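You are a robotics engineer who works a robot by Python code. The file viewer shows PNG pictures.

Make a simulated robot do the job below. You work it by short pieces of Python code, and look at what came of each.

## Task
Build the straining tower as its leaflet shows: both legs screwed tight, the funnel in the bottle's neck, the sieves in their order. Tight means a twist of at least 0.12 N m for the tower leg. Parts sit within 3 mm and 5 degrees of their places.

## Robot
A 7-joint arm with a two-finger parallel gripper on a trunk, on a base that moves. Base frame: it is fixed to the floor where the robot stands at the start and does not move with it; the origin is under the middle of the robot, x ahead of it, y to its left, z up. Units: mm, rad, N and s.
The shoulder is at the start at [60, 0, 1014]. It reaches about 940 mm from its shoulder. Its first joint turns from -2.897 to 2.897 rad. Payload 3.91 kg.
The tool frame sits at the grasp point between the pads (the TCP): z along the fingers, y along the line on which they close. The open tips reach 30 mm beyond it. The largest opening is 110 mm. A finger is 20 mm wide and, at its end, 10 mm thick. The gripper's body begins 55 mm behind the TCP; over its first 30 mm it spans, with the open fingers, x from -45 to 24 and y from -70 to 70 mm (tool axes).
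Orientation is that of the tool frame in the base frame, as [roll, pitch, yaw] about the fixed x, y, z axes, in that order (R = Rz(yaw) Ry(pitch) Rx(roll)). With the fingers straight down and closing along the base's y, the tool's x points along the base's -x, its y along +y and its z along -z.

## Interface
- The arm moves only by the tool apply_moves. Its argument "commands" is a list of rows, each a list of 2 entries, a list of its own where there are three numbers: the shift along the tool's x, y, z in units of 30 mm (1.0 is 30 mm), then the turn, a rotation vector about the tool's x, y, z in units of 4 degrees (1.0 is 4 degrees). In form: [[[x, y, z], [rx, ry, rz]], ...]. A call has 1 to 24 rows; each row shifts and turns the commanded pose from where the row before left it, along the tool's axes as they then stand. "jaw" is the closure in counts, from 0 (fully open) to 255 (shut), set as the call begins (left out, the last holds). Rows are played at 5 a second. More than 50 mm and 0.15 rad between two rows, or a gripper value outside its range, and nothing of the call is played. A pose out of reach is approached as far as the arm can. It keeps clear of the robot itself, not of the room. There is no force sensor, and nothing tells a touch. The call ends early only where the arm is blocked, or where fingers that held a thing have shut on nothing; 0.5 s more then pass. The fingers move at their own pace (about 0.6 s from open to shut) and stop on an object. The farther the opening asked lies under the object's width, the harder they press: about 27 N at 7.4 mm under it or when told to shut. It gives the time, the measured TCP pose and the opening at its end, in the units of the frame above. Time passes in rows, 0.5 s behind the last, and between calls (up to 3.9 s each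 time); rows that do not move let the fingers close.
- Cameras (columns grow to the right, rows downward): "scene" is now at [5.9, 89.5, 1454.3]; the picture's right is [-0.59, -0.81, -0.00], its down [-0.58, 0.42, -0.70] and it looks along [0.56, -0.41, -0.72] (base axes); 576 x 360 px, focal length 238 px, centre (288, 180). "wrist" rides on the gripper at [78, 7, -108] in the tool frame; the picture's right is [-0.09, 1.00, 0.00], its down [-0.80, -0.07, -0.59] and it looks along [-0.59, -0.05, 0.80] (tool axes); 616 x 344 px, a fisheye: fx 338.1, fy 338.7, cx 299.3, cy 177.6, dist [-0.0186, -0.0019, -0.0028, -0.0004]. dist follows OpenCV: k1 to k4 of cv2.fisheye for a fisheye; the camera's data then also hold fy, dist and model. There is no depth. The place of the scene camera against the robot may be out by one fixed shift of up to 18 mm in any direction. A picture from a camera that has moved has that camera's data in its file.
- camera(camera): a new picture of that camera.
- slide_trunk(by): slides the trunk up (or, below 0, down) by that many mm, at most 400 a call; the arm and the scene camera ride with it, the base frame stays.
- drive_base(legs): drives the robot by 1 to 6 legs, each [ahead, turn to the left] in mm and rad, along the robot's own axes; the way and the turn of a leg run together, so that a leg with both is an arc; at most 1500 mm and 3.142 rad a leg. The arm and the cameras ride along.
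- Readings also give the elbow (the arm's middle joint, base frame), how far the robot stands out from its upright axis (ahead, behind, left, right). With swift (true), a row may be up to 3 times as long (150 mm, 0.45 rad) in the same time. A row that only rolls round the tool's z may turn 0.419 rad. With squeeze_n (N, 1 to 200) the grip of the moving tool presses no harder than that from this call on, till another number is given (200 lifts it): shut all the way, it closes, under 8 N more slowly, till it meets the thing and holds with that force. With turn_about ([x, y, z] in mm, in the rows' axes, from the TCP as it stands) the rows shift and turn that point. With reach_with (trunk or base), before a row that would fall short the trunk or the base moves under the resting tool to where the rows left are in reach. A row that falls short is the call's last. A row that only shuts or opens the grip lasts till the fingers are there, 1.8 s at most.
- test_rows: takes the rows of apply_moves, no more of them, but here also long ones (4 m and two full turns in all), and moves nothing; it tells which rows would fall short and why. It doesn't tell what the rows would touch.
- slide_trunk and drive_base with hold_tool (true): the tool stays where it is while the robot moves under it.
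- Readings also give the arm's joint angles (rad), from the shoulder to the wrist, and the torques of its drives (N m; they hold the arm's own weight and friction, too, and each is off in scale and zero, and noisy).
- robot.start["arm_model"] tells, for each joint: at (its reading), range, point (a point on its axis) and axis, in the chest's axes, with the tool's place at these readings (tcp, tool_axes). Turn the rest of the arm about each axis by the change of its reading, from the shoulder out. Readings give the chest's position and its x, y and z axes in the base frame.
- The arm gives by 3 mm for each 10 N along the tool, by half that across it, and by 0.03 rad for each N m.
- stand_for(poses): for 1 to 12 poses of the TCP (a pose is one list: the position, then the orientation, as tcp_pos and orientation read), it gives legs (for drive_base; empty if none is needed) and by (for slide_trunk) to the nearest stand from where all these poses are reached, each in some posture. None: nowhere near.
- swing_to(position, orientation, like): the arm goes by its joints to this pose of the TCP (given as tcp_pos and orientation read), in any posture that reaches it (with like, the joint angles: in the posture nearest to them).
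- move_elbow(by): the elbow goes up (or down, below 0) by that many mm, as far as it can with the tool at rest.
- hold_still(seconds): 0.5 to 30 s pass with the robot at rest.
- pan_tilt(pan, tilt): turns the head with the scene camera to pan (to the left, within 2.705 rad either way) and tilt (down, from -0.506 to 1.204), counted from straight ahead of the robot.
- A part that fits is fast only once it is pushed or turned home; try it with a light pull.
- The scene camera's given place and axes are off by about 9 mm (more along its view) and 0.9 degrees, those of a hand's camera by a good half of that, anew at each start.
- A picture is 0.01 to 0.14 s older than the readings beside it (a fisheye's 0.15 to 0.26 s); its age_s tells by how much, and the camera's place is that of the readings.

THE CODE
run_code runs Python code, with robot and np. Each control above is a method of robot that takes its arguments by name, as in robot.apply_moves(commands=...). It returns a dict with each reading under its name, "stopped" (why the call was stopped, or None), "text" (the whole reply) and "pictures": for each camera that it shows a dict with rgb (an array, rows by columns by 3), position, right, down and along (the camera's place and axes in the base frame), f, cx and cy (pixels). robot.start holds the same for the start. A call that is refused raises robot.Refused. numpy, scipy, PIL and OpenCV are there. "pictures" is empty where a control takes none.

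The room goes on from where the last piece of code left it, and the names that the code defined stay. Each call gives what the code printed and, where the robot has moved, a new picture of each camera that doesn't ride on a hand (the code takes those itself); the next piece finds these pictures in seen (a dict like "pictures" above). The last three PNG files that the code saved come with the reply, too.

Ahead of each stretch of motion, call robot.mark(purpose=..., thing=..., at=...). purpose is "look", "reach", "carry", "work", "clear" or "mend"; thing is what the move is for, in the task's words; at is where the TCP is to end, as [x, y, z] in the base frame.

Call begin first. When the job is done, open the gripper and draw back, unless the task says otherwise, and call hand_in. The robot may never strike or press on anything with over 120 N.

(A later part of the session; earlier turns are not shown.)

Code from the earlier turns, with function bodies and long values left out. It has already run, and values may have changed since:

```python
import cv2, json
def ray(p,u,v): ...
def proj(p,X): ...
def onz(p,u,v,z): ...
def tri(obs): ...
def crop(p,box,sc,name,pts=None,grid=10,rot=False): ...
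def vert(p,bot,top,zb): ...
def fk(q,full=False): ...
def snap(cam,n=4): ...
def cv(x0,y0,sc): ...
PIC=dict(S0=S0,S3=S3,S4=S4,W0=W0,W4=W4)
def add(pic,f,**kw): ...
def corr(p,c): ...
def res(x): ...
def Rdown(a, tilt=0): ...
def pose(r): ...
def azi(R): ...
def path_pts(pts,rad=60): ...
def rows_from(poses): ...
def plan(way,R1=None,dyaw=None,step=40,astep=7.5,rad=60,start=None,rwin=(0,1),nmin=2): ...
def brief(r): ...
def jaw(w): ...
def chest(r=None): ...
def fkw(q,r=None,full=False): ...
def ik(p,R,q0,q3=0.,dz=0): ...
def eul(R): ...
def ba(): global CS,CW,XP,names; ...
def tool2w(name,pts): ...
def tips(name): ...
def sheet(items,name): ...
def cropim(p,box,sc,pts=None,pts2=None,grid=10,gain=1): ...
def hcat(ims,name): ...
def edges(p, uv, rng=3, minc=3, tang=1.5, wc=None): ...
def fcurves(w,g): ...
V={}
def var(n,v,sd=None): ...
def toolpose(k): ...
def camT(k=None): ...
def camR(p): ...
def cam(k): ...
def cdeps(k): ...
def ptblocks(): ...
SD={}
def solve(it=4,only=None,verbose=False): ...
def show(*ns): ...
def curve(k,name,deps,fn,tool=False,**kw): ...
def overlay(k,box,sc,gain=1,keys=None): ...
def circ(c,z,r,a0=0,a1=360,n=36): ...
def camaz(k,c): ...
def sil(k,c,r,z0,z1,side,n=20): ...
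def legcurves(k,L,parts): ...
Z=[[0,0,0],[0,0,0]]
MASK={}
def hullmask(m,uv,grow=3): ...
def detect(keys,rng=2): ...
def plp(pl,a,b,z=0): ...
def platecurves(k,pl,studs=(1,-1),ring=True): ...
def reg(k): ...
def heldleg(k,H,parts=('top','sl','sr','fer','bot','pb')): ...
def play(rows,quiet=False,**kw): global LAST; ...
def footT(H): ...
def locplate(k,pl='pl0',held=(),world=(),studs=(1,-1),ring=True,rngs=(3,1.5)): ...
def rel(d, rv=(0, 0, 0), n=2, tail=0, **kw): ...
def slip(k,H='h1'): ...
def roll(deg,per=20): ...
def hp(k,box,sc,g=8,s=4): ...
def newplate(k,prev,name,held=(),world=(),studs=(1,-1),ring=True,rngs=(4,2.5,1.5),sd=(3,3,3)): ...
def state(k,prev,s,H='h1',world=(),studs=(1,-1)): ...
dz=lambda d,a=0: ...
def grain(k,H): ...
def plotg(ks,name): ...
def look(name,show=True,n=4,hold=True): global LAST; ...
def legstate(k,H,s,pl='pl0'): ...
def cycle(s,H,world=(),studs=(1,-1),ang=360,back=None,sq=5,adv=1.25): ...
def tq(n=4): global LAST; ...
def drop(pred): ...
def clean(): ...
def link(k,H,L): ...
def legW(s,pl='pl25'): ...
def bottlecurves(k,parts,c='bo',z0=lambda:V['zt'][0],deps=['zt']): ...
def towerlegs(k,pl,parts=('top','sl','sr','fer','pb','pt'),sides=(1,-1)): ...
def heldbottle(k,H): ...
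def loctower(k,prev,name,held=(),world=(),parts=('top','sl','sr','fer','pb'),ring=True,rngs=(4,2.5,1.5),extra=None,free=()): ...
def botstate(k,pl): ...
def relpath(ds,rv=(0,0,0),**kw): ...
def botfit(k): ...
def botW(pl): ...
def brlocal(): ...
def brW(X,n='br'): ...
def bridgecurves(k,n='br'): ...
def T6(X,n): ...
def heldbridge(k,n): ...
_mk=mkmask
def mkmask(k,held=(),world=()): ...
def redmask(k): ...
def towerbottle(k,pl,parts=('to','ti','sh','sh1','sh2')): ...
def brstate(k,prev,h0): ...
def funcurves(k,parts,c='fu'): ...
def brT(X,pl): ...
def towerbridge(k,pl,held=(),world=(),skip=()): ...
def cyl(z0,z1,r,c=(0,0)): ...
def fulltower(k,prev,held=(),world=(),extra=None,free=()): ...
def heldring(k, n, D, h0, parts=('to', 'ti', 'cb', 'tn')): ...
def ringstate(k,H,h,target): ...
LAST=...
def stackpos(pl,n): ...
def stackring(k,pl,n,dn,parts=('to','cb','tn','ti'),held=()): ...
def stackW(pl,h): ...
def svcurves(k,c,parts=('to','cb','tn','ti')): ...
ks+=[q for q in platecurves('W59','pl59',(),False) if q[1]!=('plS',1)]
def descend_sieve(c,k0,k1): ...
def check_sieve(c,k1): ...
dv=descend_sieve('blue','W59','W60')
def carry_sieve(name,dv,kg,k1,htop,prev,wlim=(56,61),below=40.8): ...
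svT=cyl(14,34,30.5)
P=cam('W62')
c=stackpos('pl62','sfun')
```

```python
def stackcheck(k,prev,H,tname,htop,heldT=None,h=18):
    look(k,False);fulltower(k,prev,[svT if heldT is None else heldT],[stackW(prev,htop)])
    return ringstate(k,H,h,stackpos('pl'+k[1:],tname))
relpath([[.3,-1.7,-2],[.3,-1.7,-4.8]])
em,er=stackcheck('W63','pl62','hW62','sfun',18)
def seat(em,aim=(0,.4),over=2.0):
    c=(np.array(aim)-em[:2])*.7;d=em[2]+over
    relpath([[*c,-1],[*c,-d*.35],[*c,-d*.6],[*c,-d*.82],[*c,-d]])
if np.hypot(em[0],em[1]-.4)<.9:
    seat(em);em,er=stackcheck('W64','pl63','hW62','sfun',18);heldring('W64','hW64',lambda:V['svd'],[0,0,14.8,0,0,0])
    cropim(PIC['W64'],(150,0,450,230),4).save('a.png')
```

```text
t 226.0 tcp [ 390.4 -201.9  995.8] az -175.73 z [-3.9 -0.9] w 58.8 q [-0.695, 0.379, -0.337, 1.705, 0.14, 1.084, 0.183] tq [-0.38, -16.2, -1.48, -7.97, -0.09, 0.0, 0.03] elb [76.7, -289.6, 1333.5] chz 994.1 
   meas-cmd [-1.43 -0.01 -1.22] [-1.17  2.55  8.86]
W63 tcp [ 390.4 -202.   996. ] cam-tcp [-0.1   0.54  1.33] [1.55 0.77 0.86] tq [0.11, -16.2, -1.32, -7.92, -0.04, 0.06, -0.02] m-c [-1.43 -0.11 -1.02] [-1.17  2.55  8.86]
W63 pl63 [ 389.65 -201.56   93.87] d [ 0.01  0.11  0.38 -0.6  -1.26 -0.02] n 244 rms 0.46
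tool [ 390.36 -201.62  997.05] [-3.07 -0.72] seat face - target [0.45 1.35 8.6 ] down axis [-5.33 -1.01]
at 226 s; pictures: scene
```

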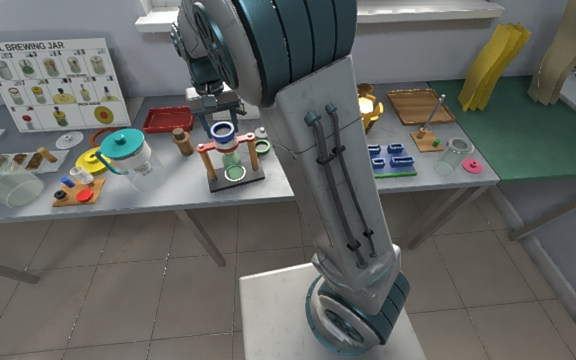

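```python
def seat(em,aim=(0,.3),over=2.0,g=(.8,1)):
    c=(np.array(aim)-em[:2])*g;d=em[2]+over
    relpath([[*c,-.4],[*c,-d*.3],[*c,-d*.58],[*c,-d*.82],[*c,-d]])
seat(em);em,er=stackcheck('W64','pl63','hW62','sfun',18);heldring('W64','hW64',lambda:V['svd'],[0,0,14.8,0,0,0])
cropim(PIC['W64'],(150,0,450,230),4).save('a.png')
```

```text
t 227.6 tcp [ 390.7 -202.2  989.6] az -175.73 z [-1.  -0.7] w 58.8 q [-0.691, 0.386, -0.333, 1.723, 0.141, 1.058, 0.178] tq [0.3, -12.17, -1.2, -5.96, -0.1, 0.01, -0.01] elb [81.9, -290.0, 1333.9] chz 994.2 
   meas-cmd [-0.79  0.72  3.18] [-0.96 -0.44  8.86]
W64 tcp [ 390.8 -202.2  989.6] cam-tcp [-1.24 -2.12 -0.53] [ 1.38 -0.53  1.33] tq [0.17, -12.85, -1.25, -5.87, -0.1, -0.08, -0.02] m-c [-0.69  0.72  3.18] [-0.96 -0.44  8.86]
W64 pl64 [ 389.79 -201.1    93.87] d [-0.01 -0.04 -0.62  0.05 -1.83 -0.02] n 247 rms 0.49
tool [ 390.17 -203.3   988.72] [1.14 0.07] seat face - target [ 0.25 -0.76  0.26] down axis [-1.12 -0.23]
hW64 [ 0.39 -0.   14.5   0.    0.09  2.03]
at 228 s; pictures: scene, a.png
```

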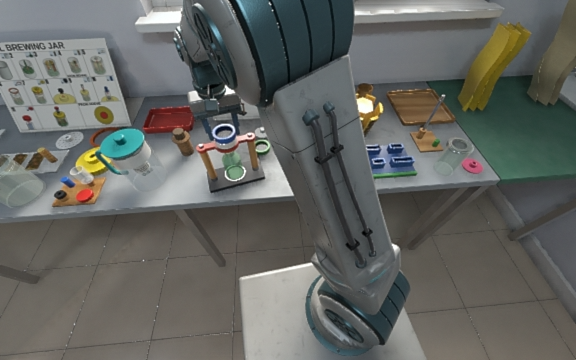

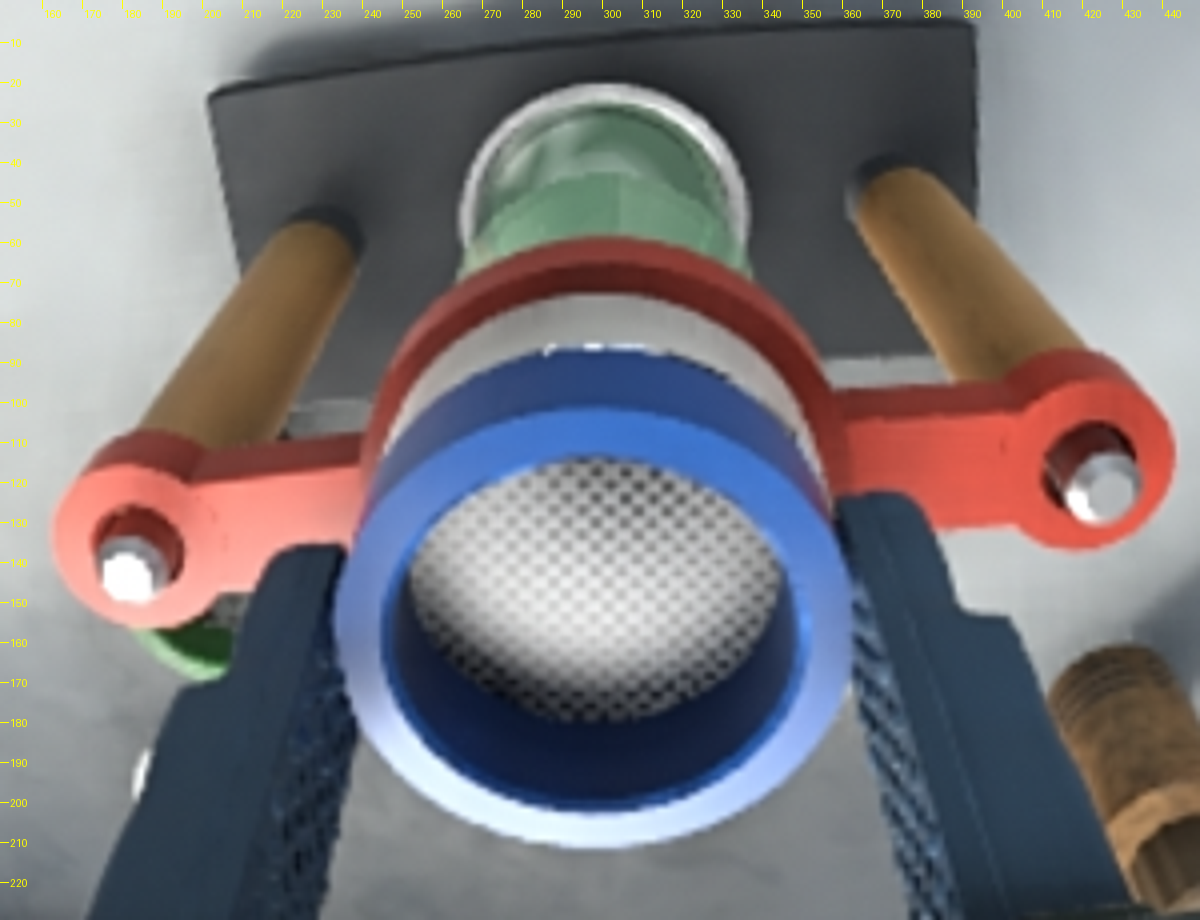

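```python
relpath([[0,.3,2.2],[0,1.7,2.2]])
em,er=stackcheck('W65','pl64','hW62','sfun',18)
def refit(k,items,held=()):
    # items: list of (variable, dims, parts); fits their offsets in this picture
    pl='pl'+k[1:];ks=[];ns=[]
    for n,dn,parts in items:
        m=n+k;var(m,V[n],[1.5,1.5,.3]);ks+=stackring(k,pl,m,dn,parts,held);ns.append(m)
    for rng in(3,1.5): detect(ks,rng);solve(3,only=ns)
    for (n,_,_),m in zip(items,ns): print(n,V[m],SD[m]);V[n][:]=V[m]
    drop(lambda q,d:any(x in ns for x in d))
print('blue vs axis',em[:2]+V['sfun'][:2]);refit('W65',[('sfun','fud',('cb',))],[svT])
```

```text
t 228.8 tcp [ 390.7 -202.8  988.3] az -175.84 z [-2.  -0.7] w 58.8 q [-0.691, 0.387, -0.333, 1.719, 0.141, 1.061, 0.18] tq [-0.07, -15.0, -0.88, -7.1, 0.17, -0.05, -0.05] elb [81.9, -290.0, 1333.9] chz 994.0 
   meas-cmd [-0.8  -1.57 -0.33] [-1.03  0.56  6.86]
W65 tcp [ 390.7 -202.7  988.3] cam-tcp [ 0.56 -0.41  0.89] [ 3.11 -0.61 -2.19] tq [-0.34, -14.74, -0.82, -7.06, 0.1, -0.04, -0.02] m-c [-0.8  -1.47 -0.33] [-1.03  0.56  8.86]
W65 pl65 [ 390.1  -201.2    93.79] d [-0.03  0.01 -0.1  -0.35 -1.27 -0.05] n 247 rms 0.47
tool [ 390.95 -202.9   988.65] [-0.38  0.47] seat face - target [ 0.68 -0.24  0.19] down axis [-2.64  0.18]
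blue vs axis [ 0.38 -1.7 ]
sfun [-0.35 -1.49 18.5 ] [0.15 0.18 0.3 ]
at 229 s; pictures: scene
```

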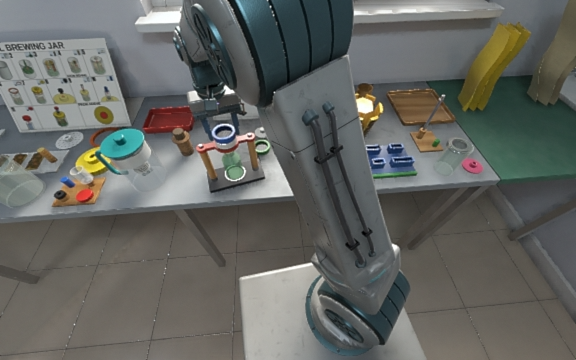

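```python
relpath([[-.4,1.3,.6]],quiet=True)
def release(name,k0,k1,rise=50,w=78):
    p0,R0w=toolpose(k0);robot.mark(purpose="clear",thing=name,at=[float(p0[0]),float(p0[1]),float(p0[2]+rise)])
    play([Z]+plan([p0+[0,0,rise]],dyaw=0,step=20,start=(p0,R0w)),jaw=jaw(w));look(k1,False)
release('blue sieve','W65','W66')
var('sblue',[0,-.8,36.3],[3,3,.5])
fulltower('W66','pl65',world=[stackW('pl65',36)]);refit('W66',[('sblue','svd',('to','tn','ti')),('sfun','fud',('cb',))])
cropim(PIC['W66'],(160,0,440,200),4).save('b.png')
def goto_sieve(c,name,k):
    P=V[c];robot.mark(purpose="reach",thing=name,at=[float(P[0]),float(P[1]),815])
    p0=pose(LAST)[0];u=np.r_[(P-p0)[:2],0];L=np.linalg.norm(u);u/=L
    play(plan([p0+u*min(L,150),[P[0],P[1],940],[P[0],P[1],850],[P[0],P[1],815.2]],Rdown(184),step=34,rad=55))
    return check_sieve(c,k)
dv=goto_sieve('orange','orange sieve','W67')
```

```text
t 231.5 tcp [ 390.1 -199.1 1038.6] az -176.24 z [-1.   0.5] w 78.5 q [-0.696, 0.342, -0.335, 1.632, 0.119, 1.19, 0.211] tq [-0.16, -15.55, -1.06, -8.17, -0.03, 0.09, 0.01] elb [66.8, -300.1, 1340.1] chz 994.1 
   meas-cmd [-1.06  0.81 -0.63] [ 0.22 -0.36 -0.14]
W66 tcp [ 390.1 -199.1 1038.3] cam-tcp [ 0.39 -0.47  0.08] [-0.24  1.8   1.32] tq [-0.33, -15.32, -1.32, -8.0, -0.02, 0.04, -0.03] m-c [-1.06  0.81 -0.93] [ 0.22 -0.36 -0.14]
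W66 pl66 [ 389.57 -200.26   93.86] d [ 0.05 -0.08  0.79 -0.94 -0.56 -0.  ] n 229 rms 0.41
sblue [ 0.04 -0.09 36.37] [0.14 0.12 0.26]
sfun [-0.55 -0.67 18.5 ] [0.16 0.23 0.3 ]
t 235.1 tcp [ 319.3 -420.8  816.1] az -175.61 z [-4.1  1.3] w 78.5 q [-0.269, 0.487, -0.36, 2.217, 0.358, 0.494, -0.504] tq [0.7, -14.72, -1.59, -5.23, -0.04, 0.05, -0.05] elb [136.7, -351.8, 1315.4] chz 994.6 
   meas-cmd [-3.11 -0.02 -0.1 ] [1.52 3.75 6.64]
W67 tcp [ 320.5 -421.7  814.8] cam-tcp [-0.08 -0.28  1.45] [1.95 0.38 0.15] tq [-0.22, -15.05, -1.62, -4.92, -0.07, 0.06, 0.01] m-c [-1.91 -0.92 -1.4 ] [1.52 3.75 6.64]
dW67 [ 0.32  0.29 -0.76  0.24 -0.09 -0.02] +- [0.14 0.09 0.28 1.94 1.88 3.  ]
[ 320.78 -421.55  814.76] [  -4.21    2.49 -999.99] [-0.8   1.55 14.81] [  0.61   1.64 -14.81]
at 236 s; pictures: scene, b.png, a.png
```

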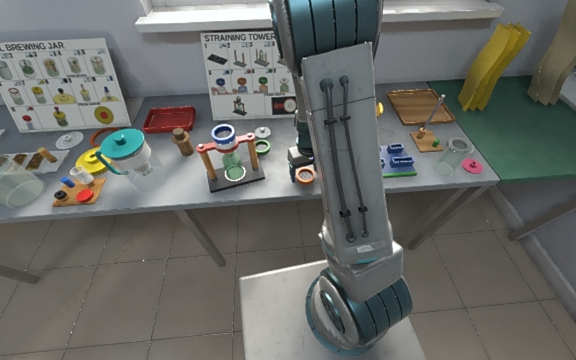

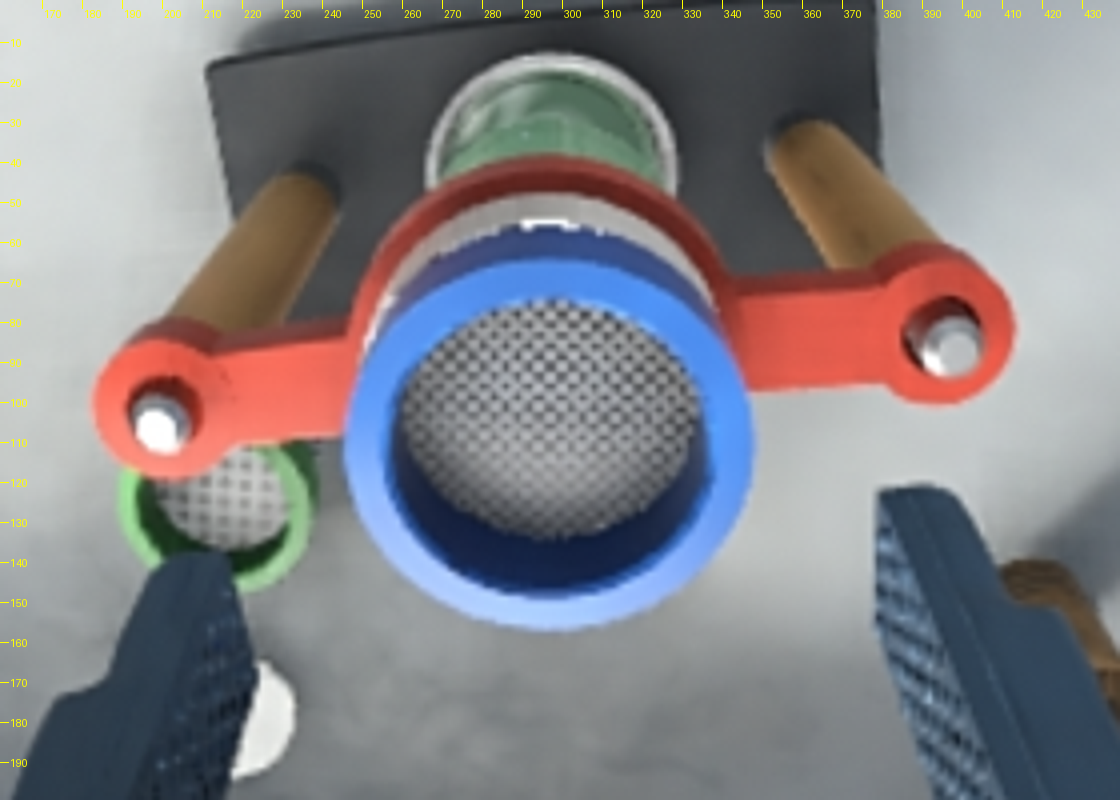

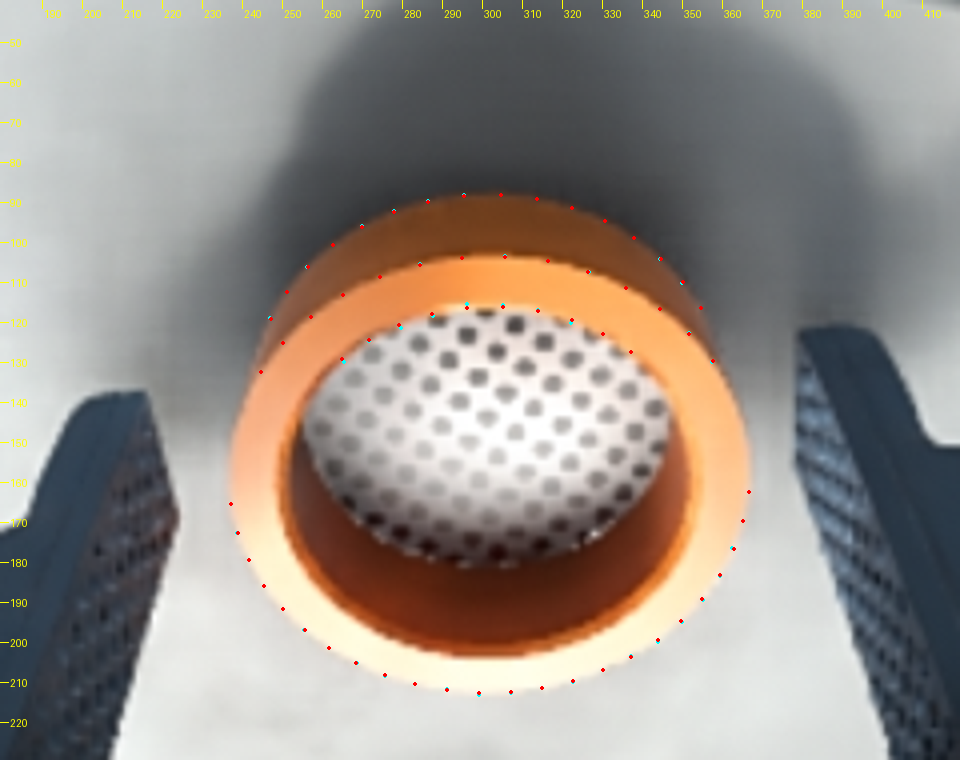

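```python
def redmask(k):
    a=PIC[k]['rgb'].astype(float);m=((a[...,0]>1.45*a[...,1])&(a[...,1]<1.25*a[...,2]+4)).astype(np.uint8)
    return cv2.dilate(m,np.ones((5,5),np.uint8))
var('plm',np.mean([V['pl%d'%i] for i in range(62,67)],0))
carry_sieve('orange sieve',dv,'W68','W69',35.3,'plm')
heldring('W69','hW69',lambda:V['svd'],[0,0,14.8,0,0,0])
fulltower('W69','plm',[svT],[stackW('plm',36)])
em,er=ringstate('W69','hW69',18,stackpos('pl69','sblue'))
P=cam('W69');c=stackpos('pl69','sblue');cropim(P,(160,0,440,220),5,proj(P,circ(c,c[2],30,n=72))).save('b.png')
```

```text
t 236.8 tcp [ 321.6 -420.1  816.1] az -175.61 z [-4.1  1.3] w 58.7 q [-0.271, 0.489, -0.36, 2.215, 0.358, 0.496, -0.501] tq [0.31, -14.76, -1.39, -4.98, 0.05, -0.06, -0.03] elb [136.7, -351.8, 1315.4] chz 994.5 
   meas-cmd [-1.24 -0.46 -0.1 ] [1.52 3.75 6.64]
W68 tcp [ 321.6 -420.1  816. ] cam-tcp [-0.8   0.07  0.68] [ 1.23 -1.31 -2.08] tq [-0.09, -14.95, -1.62, -4.86, -0.03, 0.05, -0.01] m-c [-1.24 -0.46 -0.2 ] [1.52 3.75 6.64]
15
t 240.6 tcp [ 390.5 -203.1 1016.7] az -176.18 z [-4.  -0.9] w 58.7 q [-0.724, 0.363, -0.377, 1.674, 0.145, 1.136, 0.183] tq [0.1, -16.04, -1.48, -7.83, -0.04, 0.0, 0.0] elb [68.3, -291.6, 1335.6] chz 994.3 
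   meas-cmd [-1.31 -1.68 -1.49] [1.29 7.04 2.37]
W69 tcp [ 390.3 -203.3 1016.9] cam-tcp [0.51 0.72 0.72] [ 0.43 -0.4   1.18] tq [0.06, -16.17, -1.7, -8.11, -0.03, 0.04, -0.03] m-c [-1.51 -1.88 -1.29] [1.29 7.04 2.37]
hW69 [-0.42  0.02 14.49 -0.    2.17  5.34]
W69 pl69 [ 389.57 -201.14   93.83] d [ 0.02  0.02 -0.06 -0.13 -0.77 -0.02] n 236 rms 0.41
tool [ 390.57 -202.92 1017.21] [-2.98 -0.77] seat face - target [ 1.18 -1.71 10.86] down axis [-8.17 -3.29]
at 241 s; pictures: scene, b.png
```

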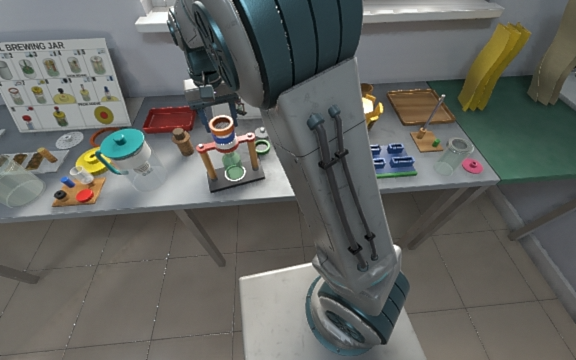

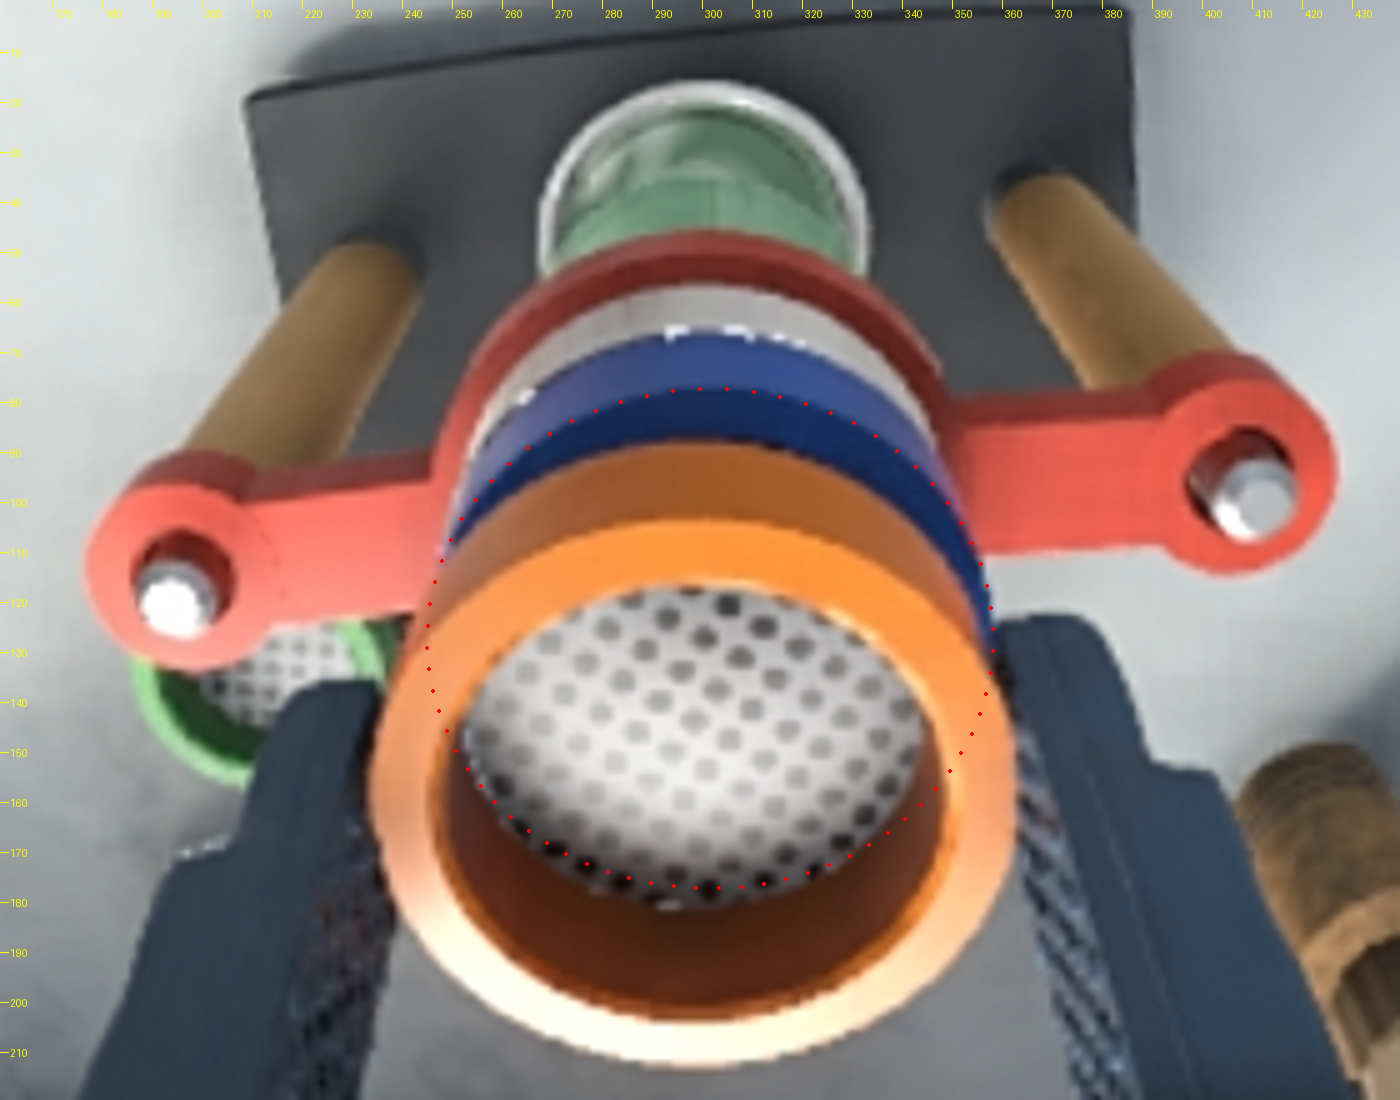

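```python
relpath([[-1.0,1.4,-1],[-1.0,1.4,-2.2]],rv=-er*.3)
em,er=stackcheck('W70','pl69','hW69','sblue',36)
if np.hypot(em[0],em[1])<1.2:
    seat(em,aim=(0,0),over=1.6,g=(.6,.6));em,er=stackcheck('W71','pl70','hW69','sblue',36);heldring('W71','hW71',lambda:V['svd'],[0,0,14.8,0,0,0])
    cropim(PIC['W71'],(150,0,450,230),4).save('a.png')
```

```text
t 241.8 tcp [ 389.1 -200.3 1014.8] az -176.18 z [ 5.2 -3.3] w 58.7 q [-0.731, 0.361, -0.377, 1.681, 0.14, 1.122, 0.192] tq [0.29, -15.35, -1.22, -8.4, 0.04, 0.14, -0.07] elb [67.9, -287.7, 1336.3] chz 994.3 
   meas-cmd [-1.73 -0.28 -1.18] [-2.1   0.31  2.36]
W70 tcp [ 389.  -200.4 1015. ] cam-tcp [ 0.98 -1.28  0.3 ] [ 0.46 -1.12  1.8 ] tq [-0.16, -15.85, -1.53, -8.12, -0.06, 0.04, -0.05] m-c [-1.83 -0.38 -0.98] [-2.1   0.31  2.36]
W70 pl70 [ 389.21 -201.2    93.88] d [ 0.03  0.01  0.42 -0.44  0.26 -0.03] n 238 rms 0.45
tool [ 389.52 -201.03 1015.58] [ 5.53 -3.45] seat face - target [0.77 0.15 9.24] down axis [ 0.35 -5.98]
t 243.7 tcp [ 389.8 -201.1 1007.2] az -176.24 z [ 7.  -0.1] w 58.7 q [-0.728, 0.367, -0.374, 1.698, 0.145, 1.098, 0.187] tq [0.03, -13.29, -1.01, -6.89, 0.03, -0.05, -0.06] elb [72.2, -288.1, 1337.1] chz 994.4 
   meas-cmd [-0.57 -1.01  2.05] [ 1.02 -1.49  1.37]
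W71 tcp [ 390.  -201.1 1007.1] cam-tcp [-1.18  0.03 -0.79] [ 0.98 -0.9   1.08] tq [-0.29, -13.32, -1.17, -6.57, -0.04, -0.07, -0.01] m-c [-0.37 -1.01  1.95] [0.76 2.51 2.37]
W71 pl71 [ 389.66 -200.91   93.83] d [-0.04 -0.03  0.65  0.33 -0.97 -0.  ] n 245 rms 0.47
tool [ 389.37 -201.11 1007.35] [4.46 0.43] seat face - target [ 0.14 -0.1   1.01] down axis [-0.73 -2.09]
hW71 [-0.66 -0.06 14.9   0.    1.68  1.3 ]
at 244 s; pictures: scene, a.png
```

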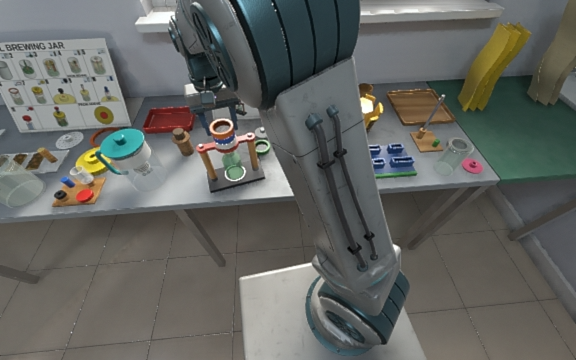

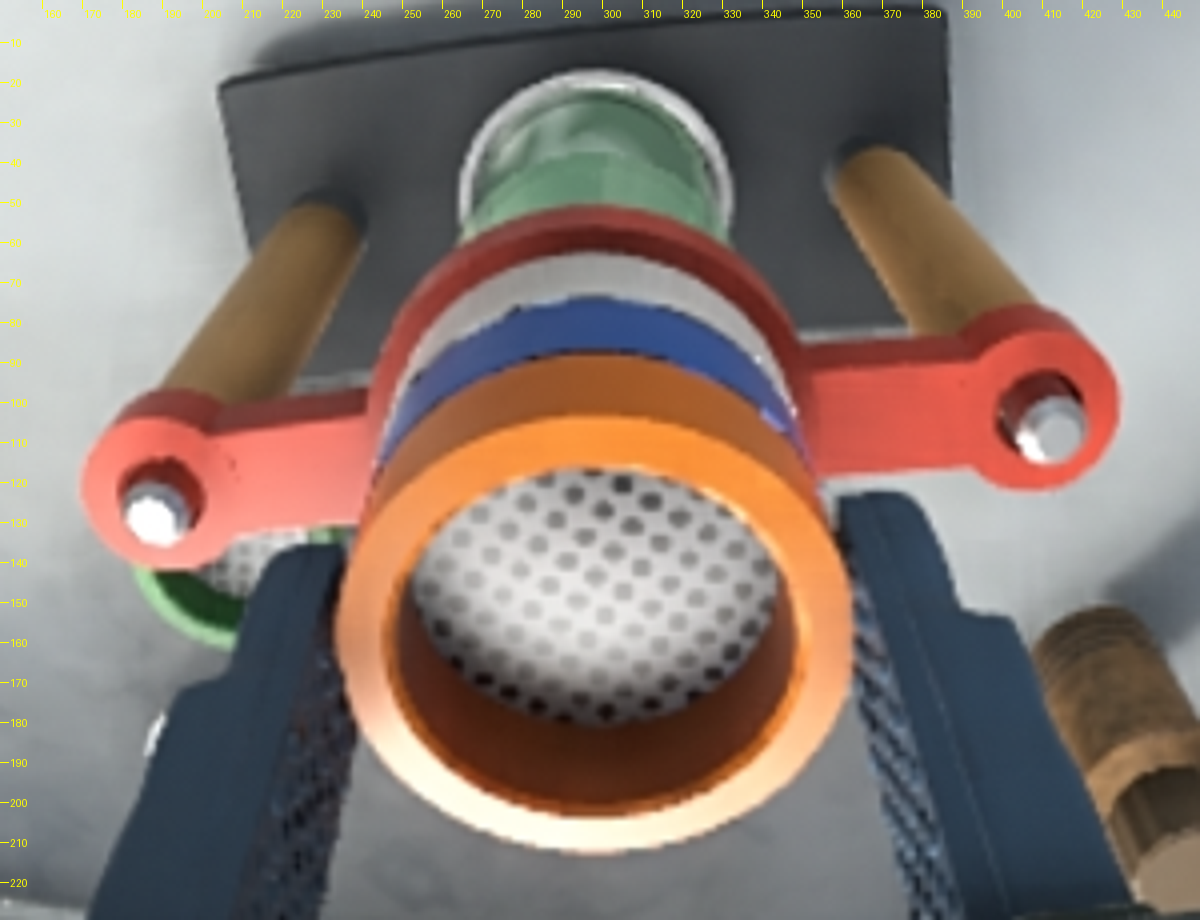

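```python
play(dz(-1.8),quiet=True)
release('orange sieve','W71','W72')
var('sorange',[0,0,54.6],[3,3,.5])
fulltower('W72','pl71',world=[stackW('pl71',54)]);refit('W72',[('sorange','svd',('to','tn','ti','cb')),('sblue','svd',('cb',)),('sfun','fud',('cb',))])
cropim(PIC['W72'],(160,0,440,200),4).save('b.png')
G=V['green'];robot.mark(purpose="reach",thing="green sieve",at=[float(G[0]),float(G[1]),815])
rows=plan([[G[0],G[1],1057],[G[0],G[1],905]],Rdown(335),dyaw=151,step=34,rad=70,astep=8.45,rwin=(0,.97));print(len(rows))
play(rows);look('W73')
S6=snap('scene',4);cropim(S6,(190,60,320,200),7).save('c.png')
```

```text
t 246.3 tcp [ 388.8 -200.7 1055.7] az -176.01 z [ 5.2 -2.2] w 77.7 q [-0.731, 0.325, -0.374, 1.607, 0.12, 1.227, 0.211] tq [0.26, -14.9, -1.05, -8.23, -0.03, 0.07, 0.03] elb [57.1, -298.0, 1341.9] chz 994.3 
   meas-cmd [-1.51 -0.69 -1.25] [-1.11  0.38  5.36]
W72 tcp [ 389.  -200.6 1055.8] cam-tcp [-0.65  0.25  0.26] [1.67 2.96 1.77] tq [-0.03, -15.06, -1.41, -8.15, -0.03, 0.01, -0.03] m-c [-1.31 -0.59 -1.15] [-2.04 -0.68  2.36]
W72 pl72 [ 389.72 -201.48   93.88] d [-0.01  0.05  1.12 -0.37 -0.41 -0.02] n 217 rms 0.44
sorange [ 0.65 -0.06 54.7 ] [0.12 0.11 0.26]
sblue [ 0.23 -0.18 36.37] [0.2  0.29 0.3 ]
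sfun [-0.53 -0.72 18.49] [0.17 0.25 0.3 ]
20
t 251.2 tcp [ 483.7 -304.9  904.6] az -24.81 z [-4.8  4. ] w 77.7 q [-0.133, 0.625, 0.091, 1.559, -0.059, 0.965, -2.527] tq [-0.41, -20.43, 0.1, -7.53, 0.01, -0.08, 0.01] elb [181.0, -361.4, 1278.3] chz 993.9 
   meas-cmd [-0.77  0.7  -1.27] [1.94 4.08 5.69]
W73 tcp [ 483.7 -304.9  904.9] cam-tcp [ 0.02 -0.75 -0.61] [-0.67  0.48  0.32] tq [-0.02, -20.38, 0.22, -7.71, -0.03, 0.03, 0.01] m-c [-0.77  0.7  -0.97] [1.94 4.08 5.69]
at 252 s; pictures: scene, b.png, W73.png, c.png
```

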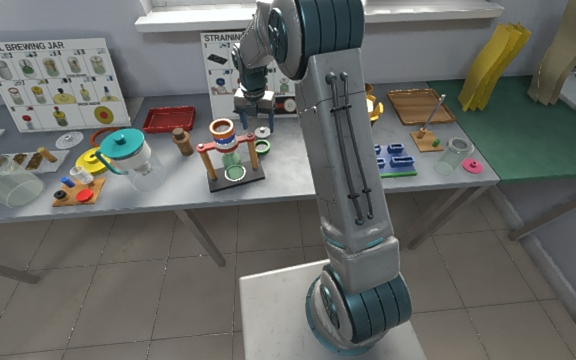

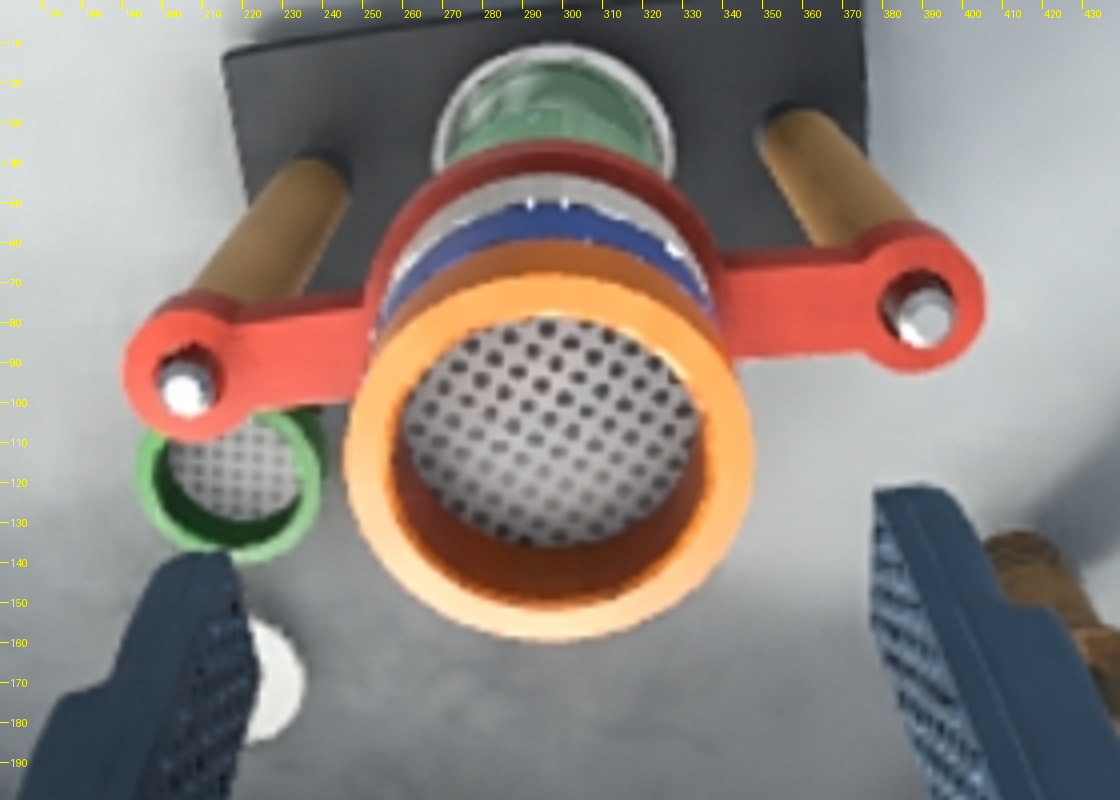

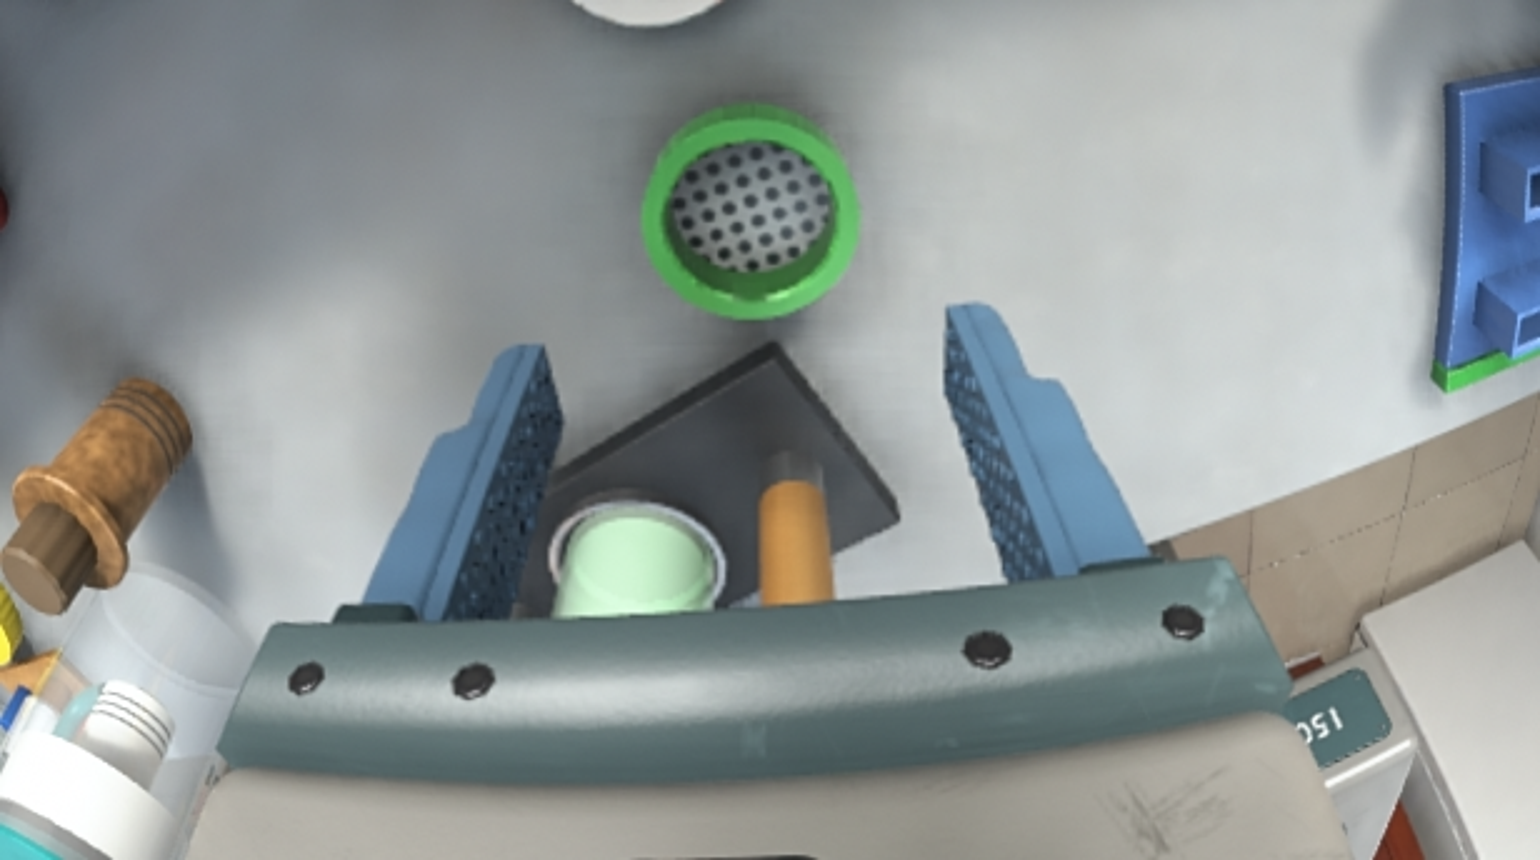

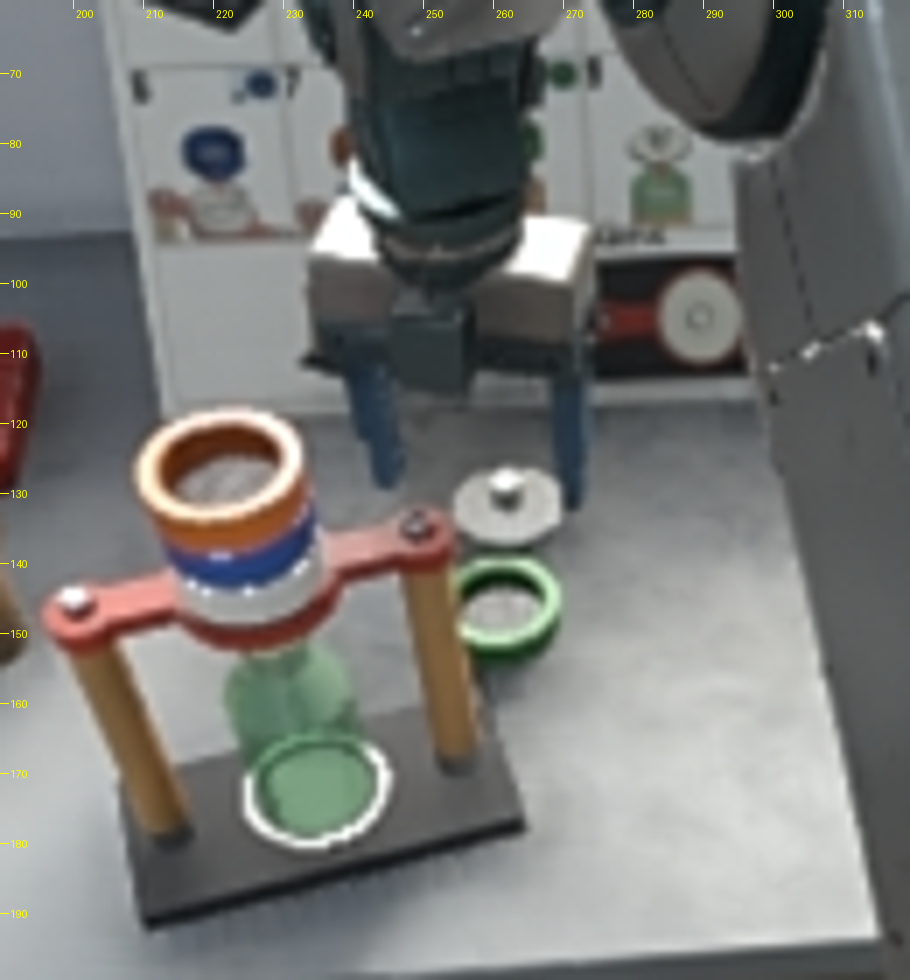

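```python
mkmask('W73');ks=svcurves('W73','green')
for rng in(5,2.5,1.5): detect(ks,rng);solve(3,only=['dW73'])
show('dW73')
tp=np.r_[V['green'][:2],815.3]
play(plan([tp+[0,0,40],tp],Rdown(335),step=20,start=toolpose('W73'),rwin=(0,.5)))
dv=check_sieve('green','W74')
S7=snap('scene',4);cropim(S7,(190,60,320,200),6).save('c.png')
```

```text
dW73 [ 0.13 -0.13  0.28 -0.19 -0.16  0.  ] +- [0.25 0.25 0.53 1.93 1.92 3.  ]
t 253.4 tcp [ 484.1 -308.   815.9] az -24.87 z [2.9 1.5] w 77.7 q [-0.127, 0.754, 0.093, 1.614, -0.087, 0.777, -2.508] tq [-0.28, -21.37, 0.42, -6.38, -0.03, -0.02, -0.04] elb [214.3, -359.6, 1241.8] chz 993.9 
   meas-cmd [-0.42 -1.39 -0.4 ] [2.91 1.25 8.19]
W74 tcp [ 484.2 -307.9  815.6] cam-tcp [0.64 0.37 0.51] [-0.48  0.9   0.27] tq [0.06, -21.29, 0.56, -6.9, -0.03, 0.03, -0.07] m-c [-0.32 -1.29 -0.7 ] [2.91 1.25 8.19]
dW74 [-0.14 -0.26  0.04  0.35  0.01  0.01] +- [0.13 0.11 0.28 1.92 1.9  3.  ]
[ 484.38 -307.97  815.89] [    2.44     1.62 -1000.  ] [-1.52 -1.13 15.59] [ -0.86   1.69 -15.59]
at 254 s; pictures: scene, a.png, c.png
```

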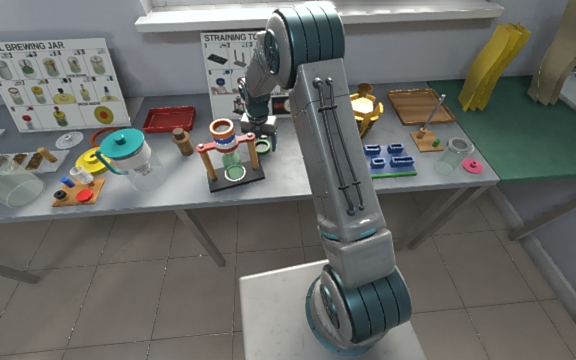

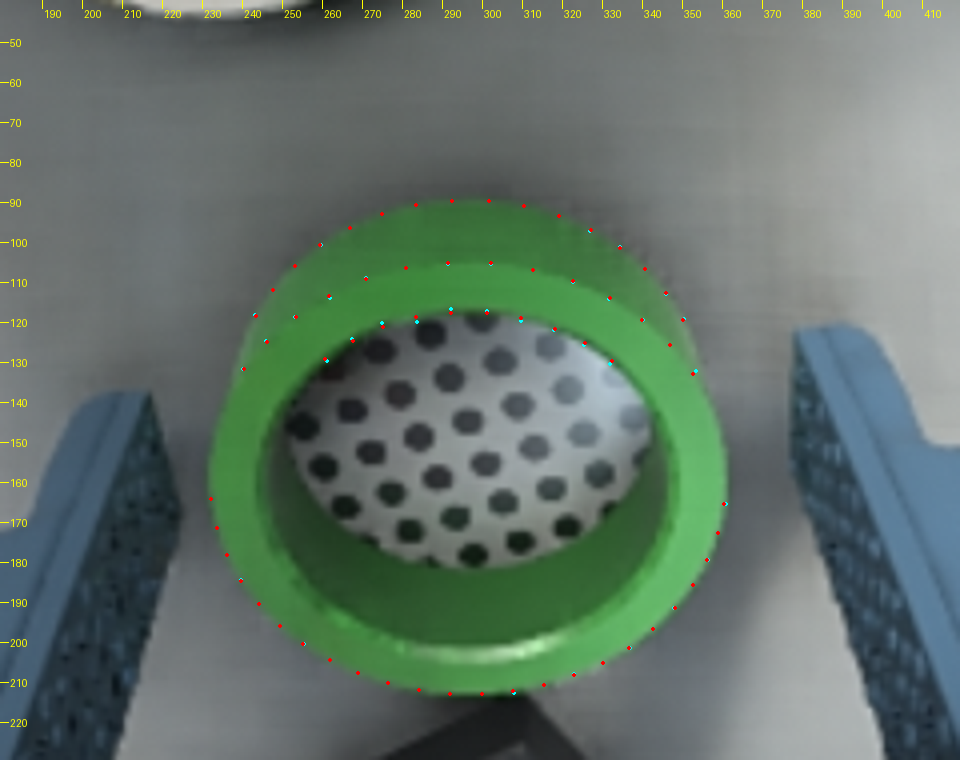

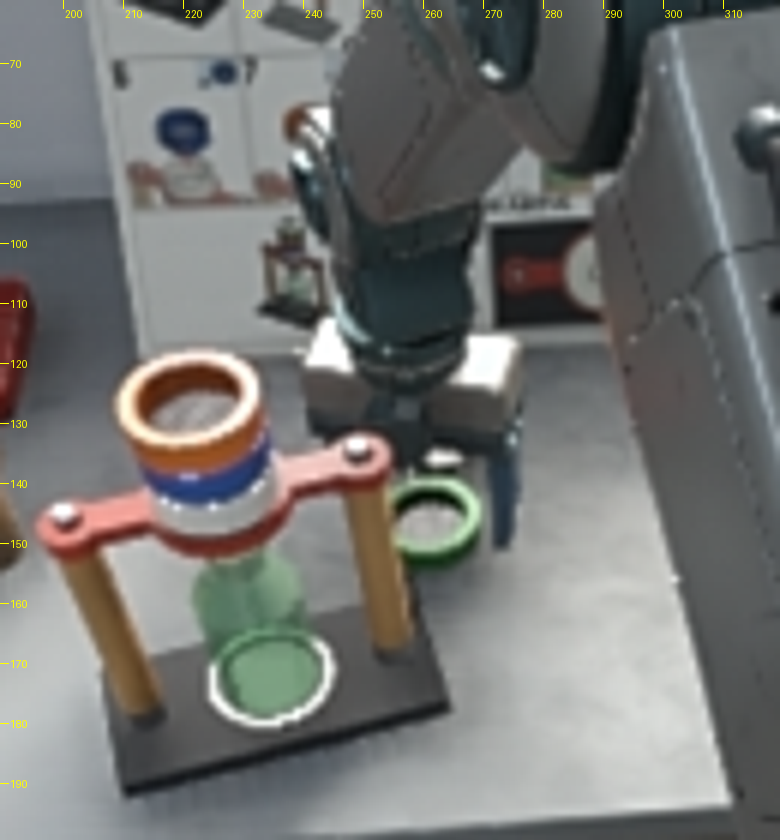

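```python
rel([dv[0]*.7,dv[1]*.7,-.4],n=1,tail=3,jaw=255,squeeze_n=20)
look('W75',False)
if 56<LAST['width']<61:
    C=stackpos('plm','sorange')+[-.4,0,0];robot.mark(purpose="carry",thing="green sieve",at=[float(C[0]),float(C[1]),float(C[2]+33)])
    st=toolpose('W75')
    rows=plan([[st[0][0],st[0][1],C[2]+82],C+[0,0,82],C+[0,0,45]],Rdown(352),step=32,rad=50,start=st,rwin=(.45,.9));print(len(rows))
    play(rows);look('W76',False)
    heldring('W76','hW76',lambda:V['svd'],[0,0,15,0,0,0])
    fulltower('W76','plm',[svT],[stackW('plm',54)])
    refit('W76',[('sorange','svd',('tn','cb')),('sblue','svd',('cb',)),('sfun','fud',('cb',))],[svT])
    em,er=ringstate('W76','hW76',18,stackpos('pl76','sorange'))
    P=cam('W76');c=stackpos('pl76','sorange');overlay('W76',(160,0,440,220),5).save('a.png');cropim(P,(220,30,380,160),7,proj(P,circ(c,c[2],30,n=72))).save('b.png')
```

```text
t 255.3 tcp [ 483.5 -306.6  815. ] az -24.87 z [1.1 2.4] w 58.5 q [-0.129, 0.754, 0.093, 1.618, -0.089, 0.771, -2.505] tq [-0.26, -20.8, 0.39, -7.04, -0.1, -0.06, -0.02] elb [214.3, -359.6, 1241.8] chz 993.8 
   meas-cmd [-0.42 -1.18 -0.89] [3.76 3.06 8.19]
W75 tcp [ 483.6 -306.5  814.9] cam-tcp [ 0.61 -0.    0.5 ] [-2.4  -1.88  1.21] tq [-0.04, -21.32, 0.3, -6.88, -0.05, 0.01, -0.03] m-c [-0.32 -1.08 -0.99] [3.76 3.06 8.19]
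15
t 259.2 tcp [ 389.5 -199.5 1036.6] az -8.19 z [-4.8 -5. ] w 58.5 q [-0.255, 0.335, 0.237, 1.637, -0.087, 1.183, -2.545] tq [0.47, -16.37, 0.46, -8.39, 0.04, 0.0, -0.07] elb [84.3, -343.7, 1342.6] chz 994.4 
   meas-cmd [-1.   -1.01 -0.85] [-2.4   6.89  5.42]
W76 tcp [ 389.4 -199.7 1036.8] cam-tcp [0.4  0.37 1.07] [-0.17 -1.31  0.83] tq [-0.47, -15.38, 0.57, -8.57, -0.15, -0.08, 0.01] m-c [-1.1  -1.21 -0.65] [-2.4   6.89  5.42]
hW76 [ 0.29 -0.08 14.15  0.   -4.22  1.72]
W76 pl76 [ 389.47 -201.05   93.84] d [ 0.03  0.01  0.04 -0.11 -0.51 -0.02] n 217 rms 0.63
sorange [ 1.03 -0.21 54.71] [0.13 0.14 0.3 ]
sblue [ 0.33 -0.32 36.36] [0.17 0.24 0.3 ]
sfun [ 0.12 -0.82 18.49] [0.16 0.23 0.3 ]
tool [ 389.63 -199.5  1037.37] [-3.59 -5.16] seat face - target [-0.67  1.55 13.03] down axis [-2.49 -9.58]
at 260 s; pictures: scene, a.png, b.png
```

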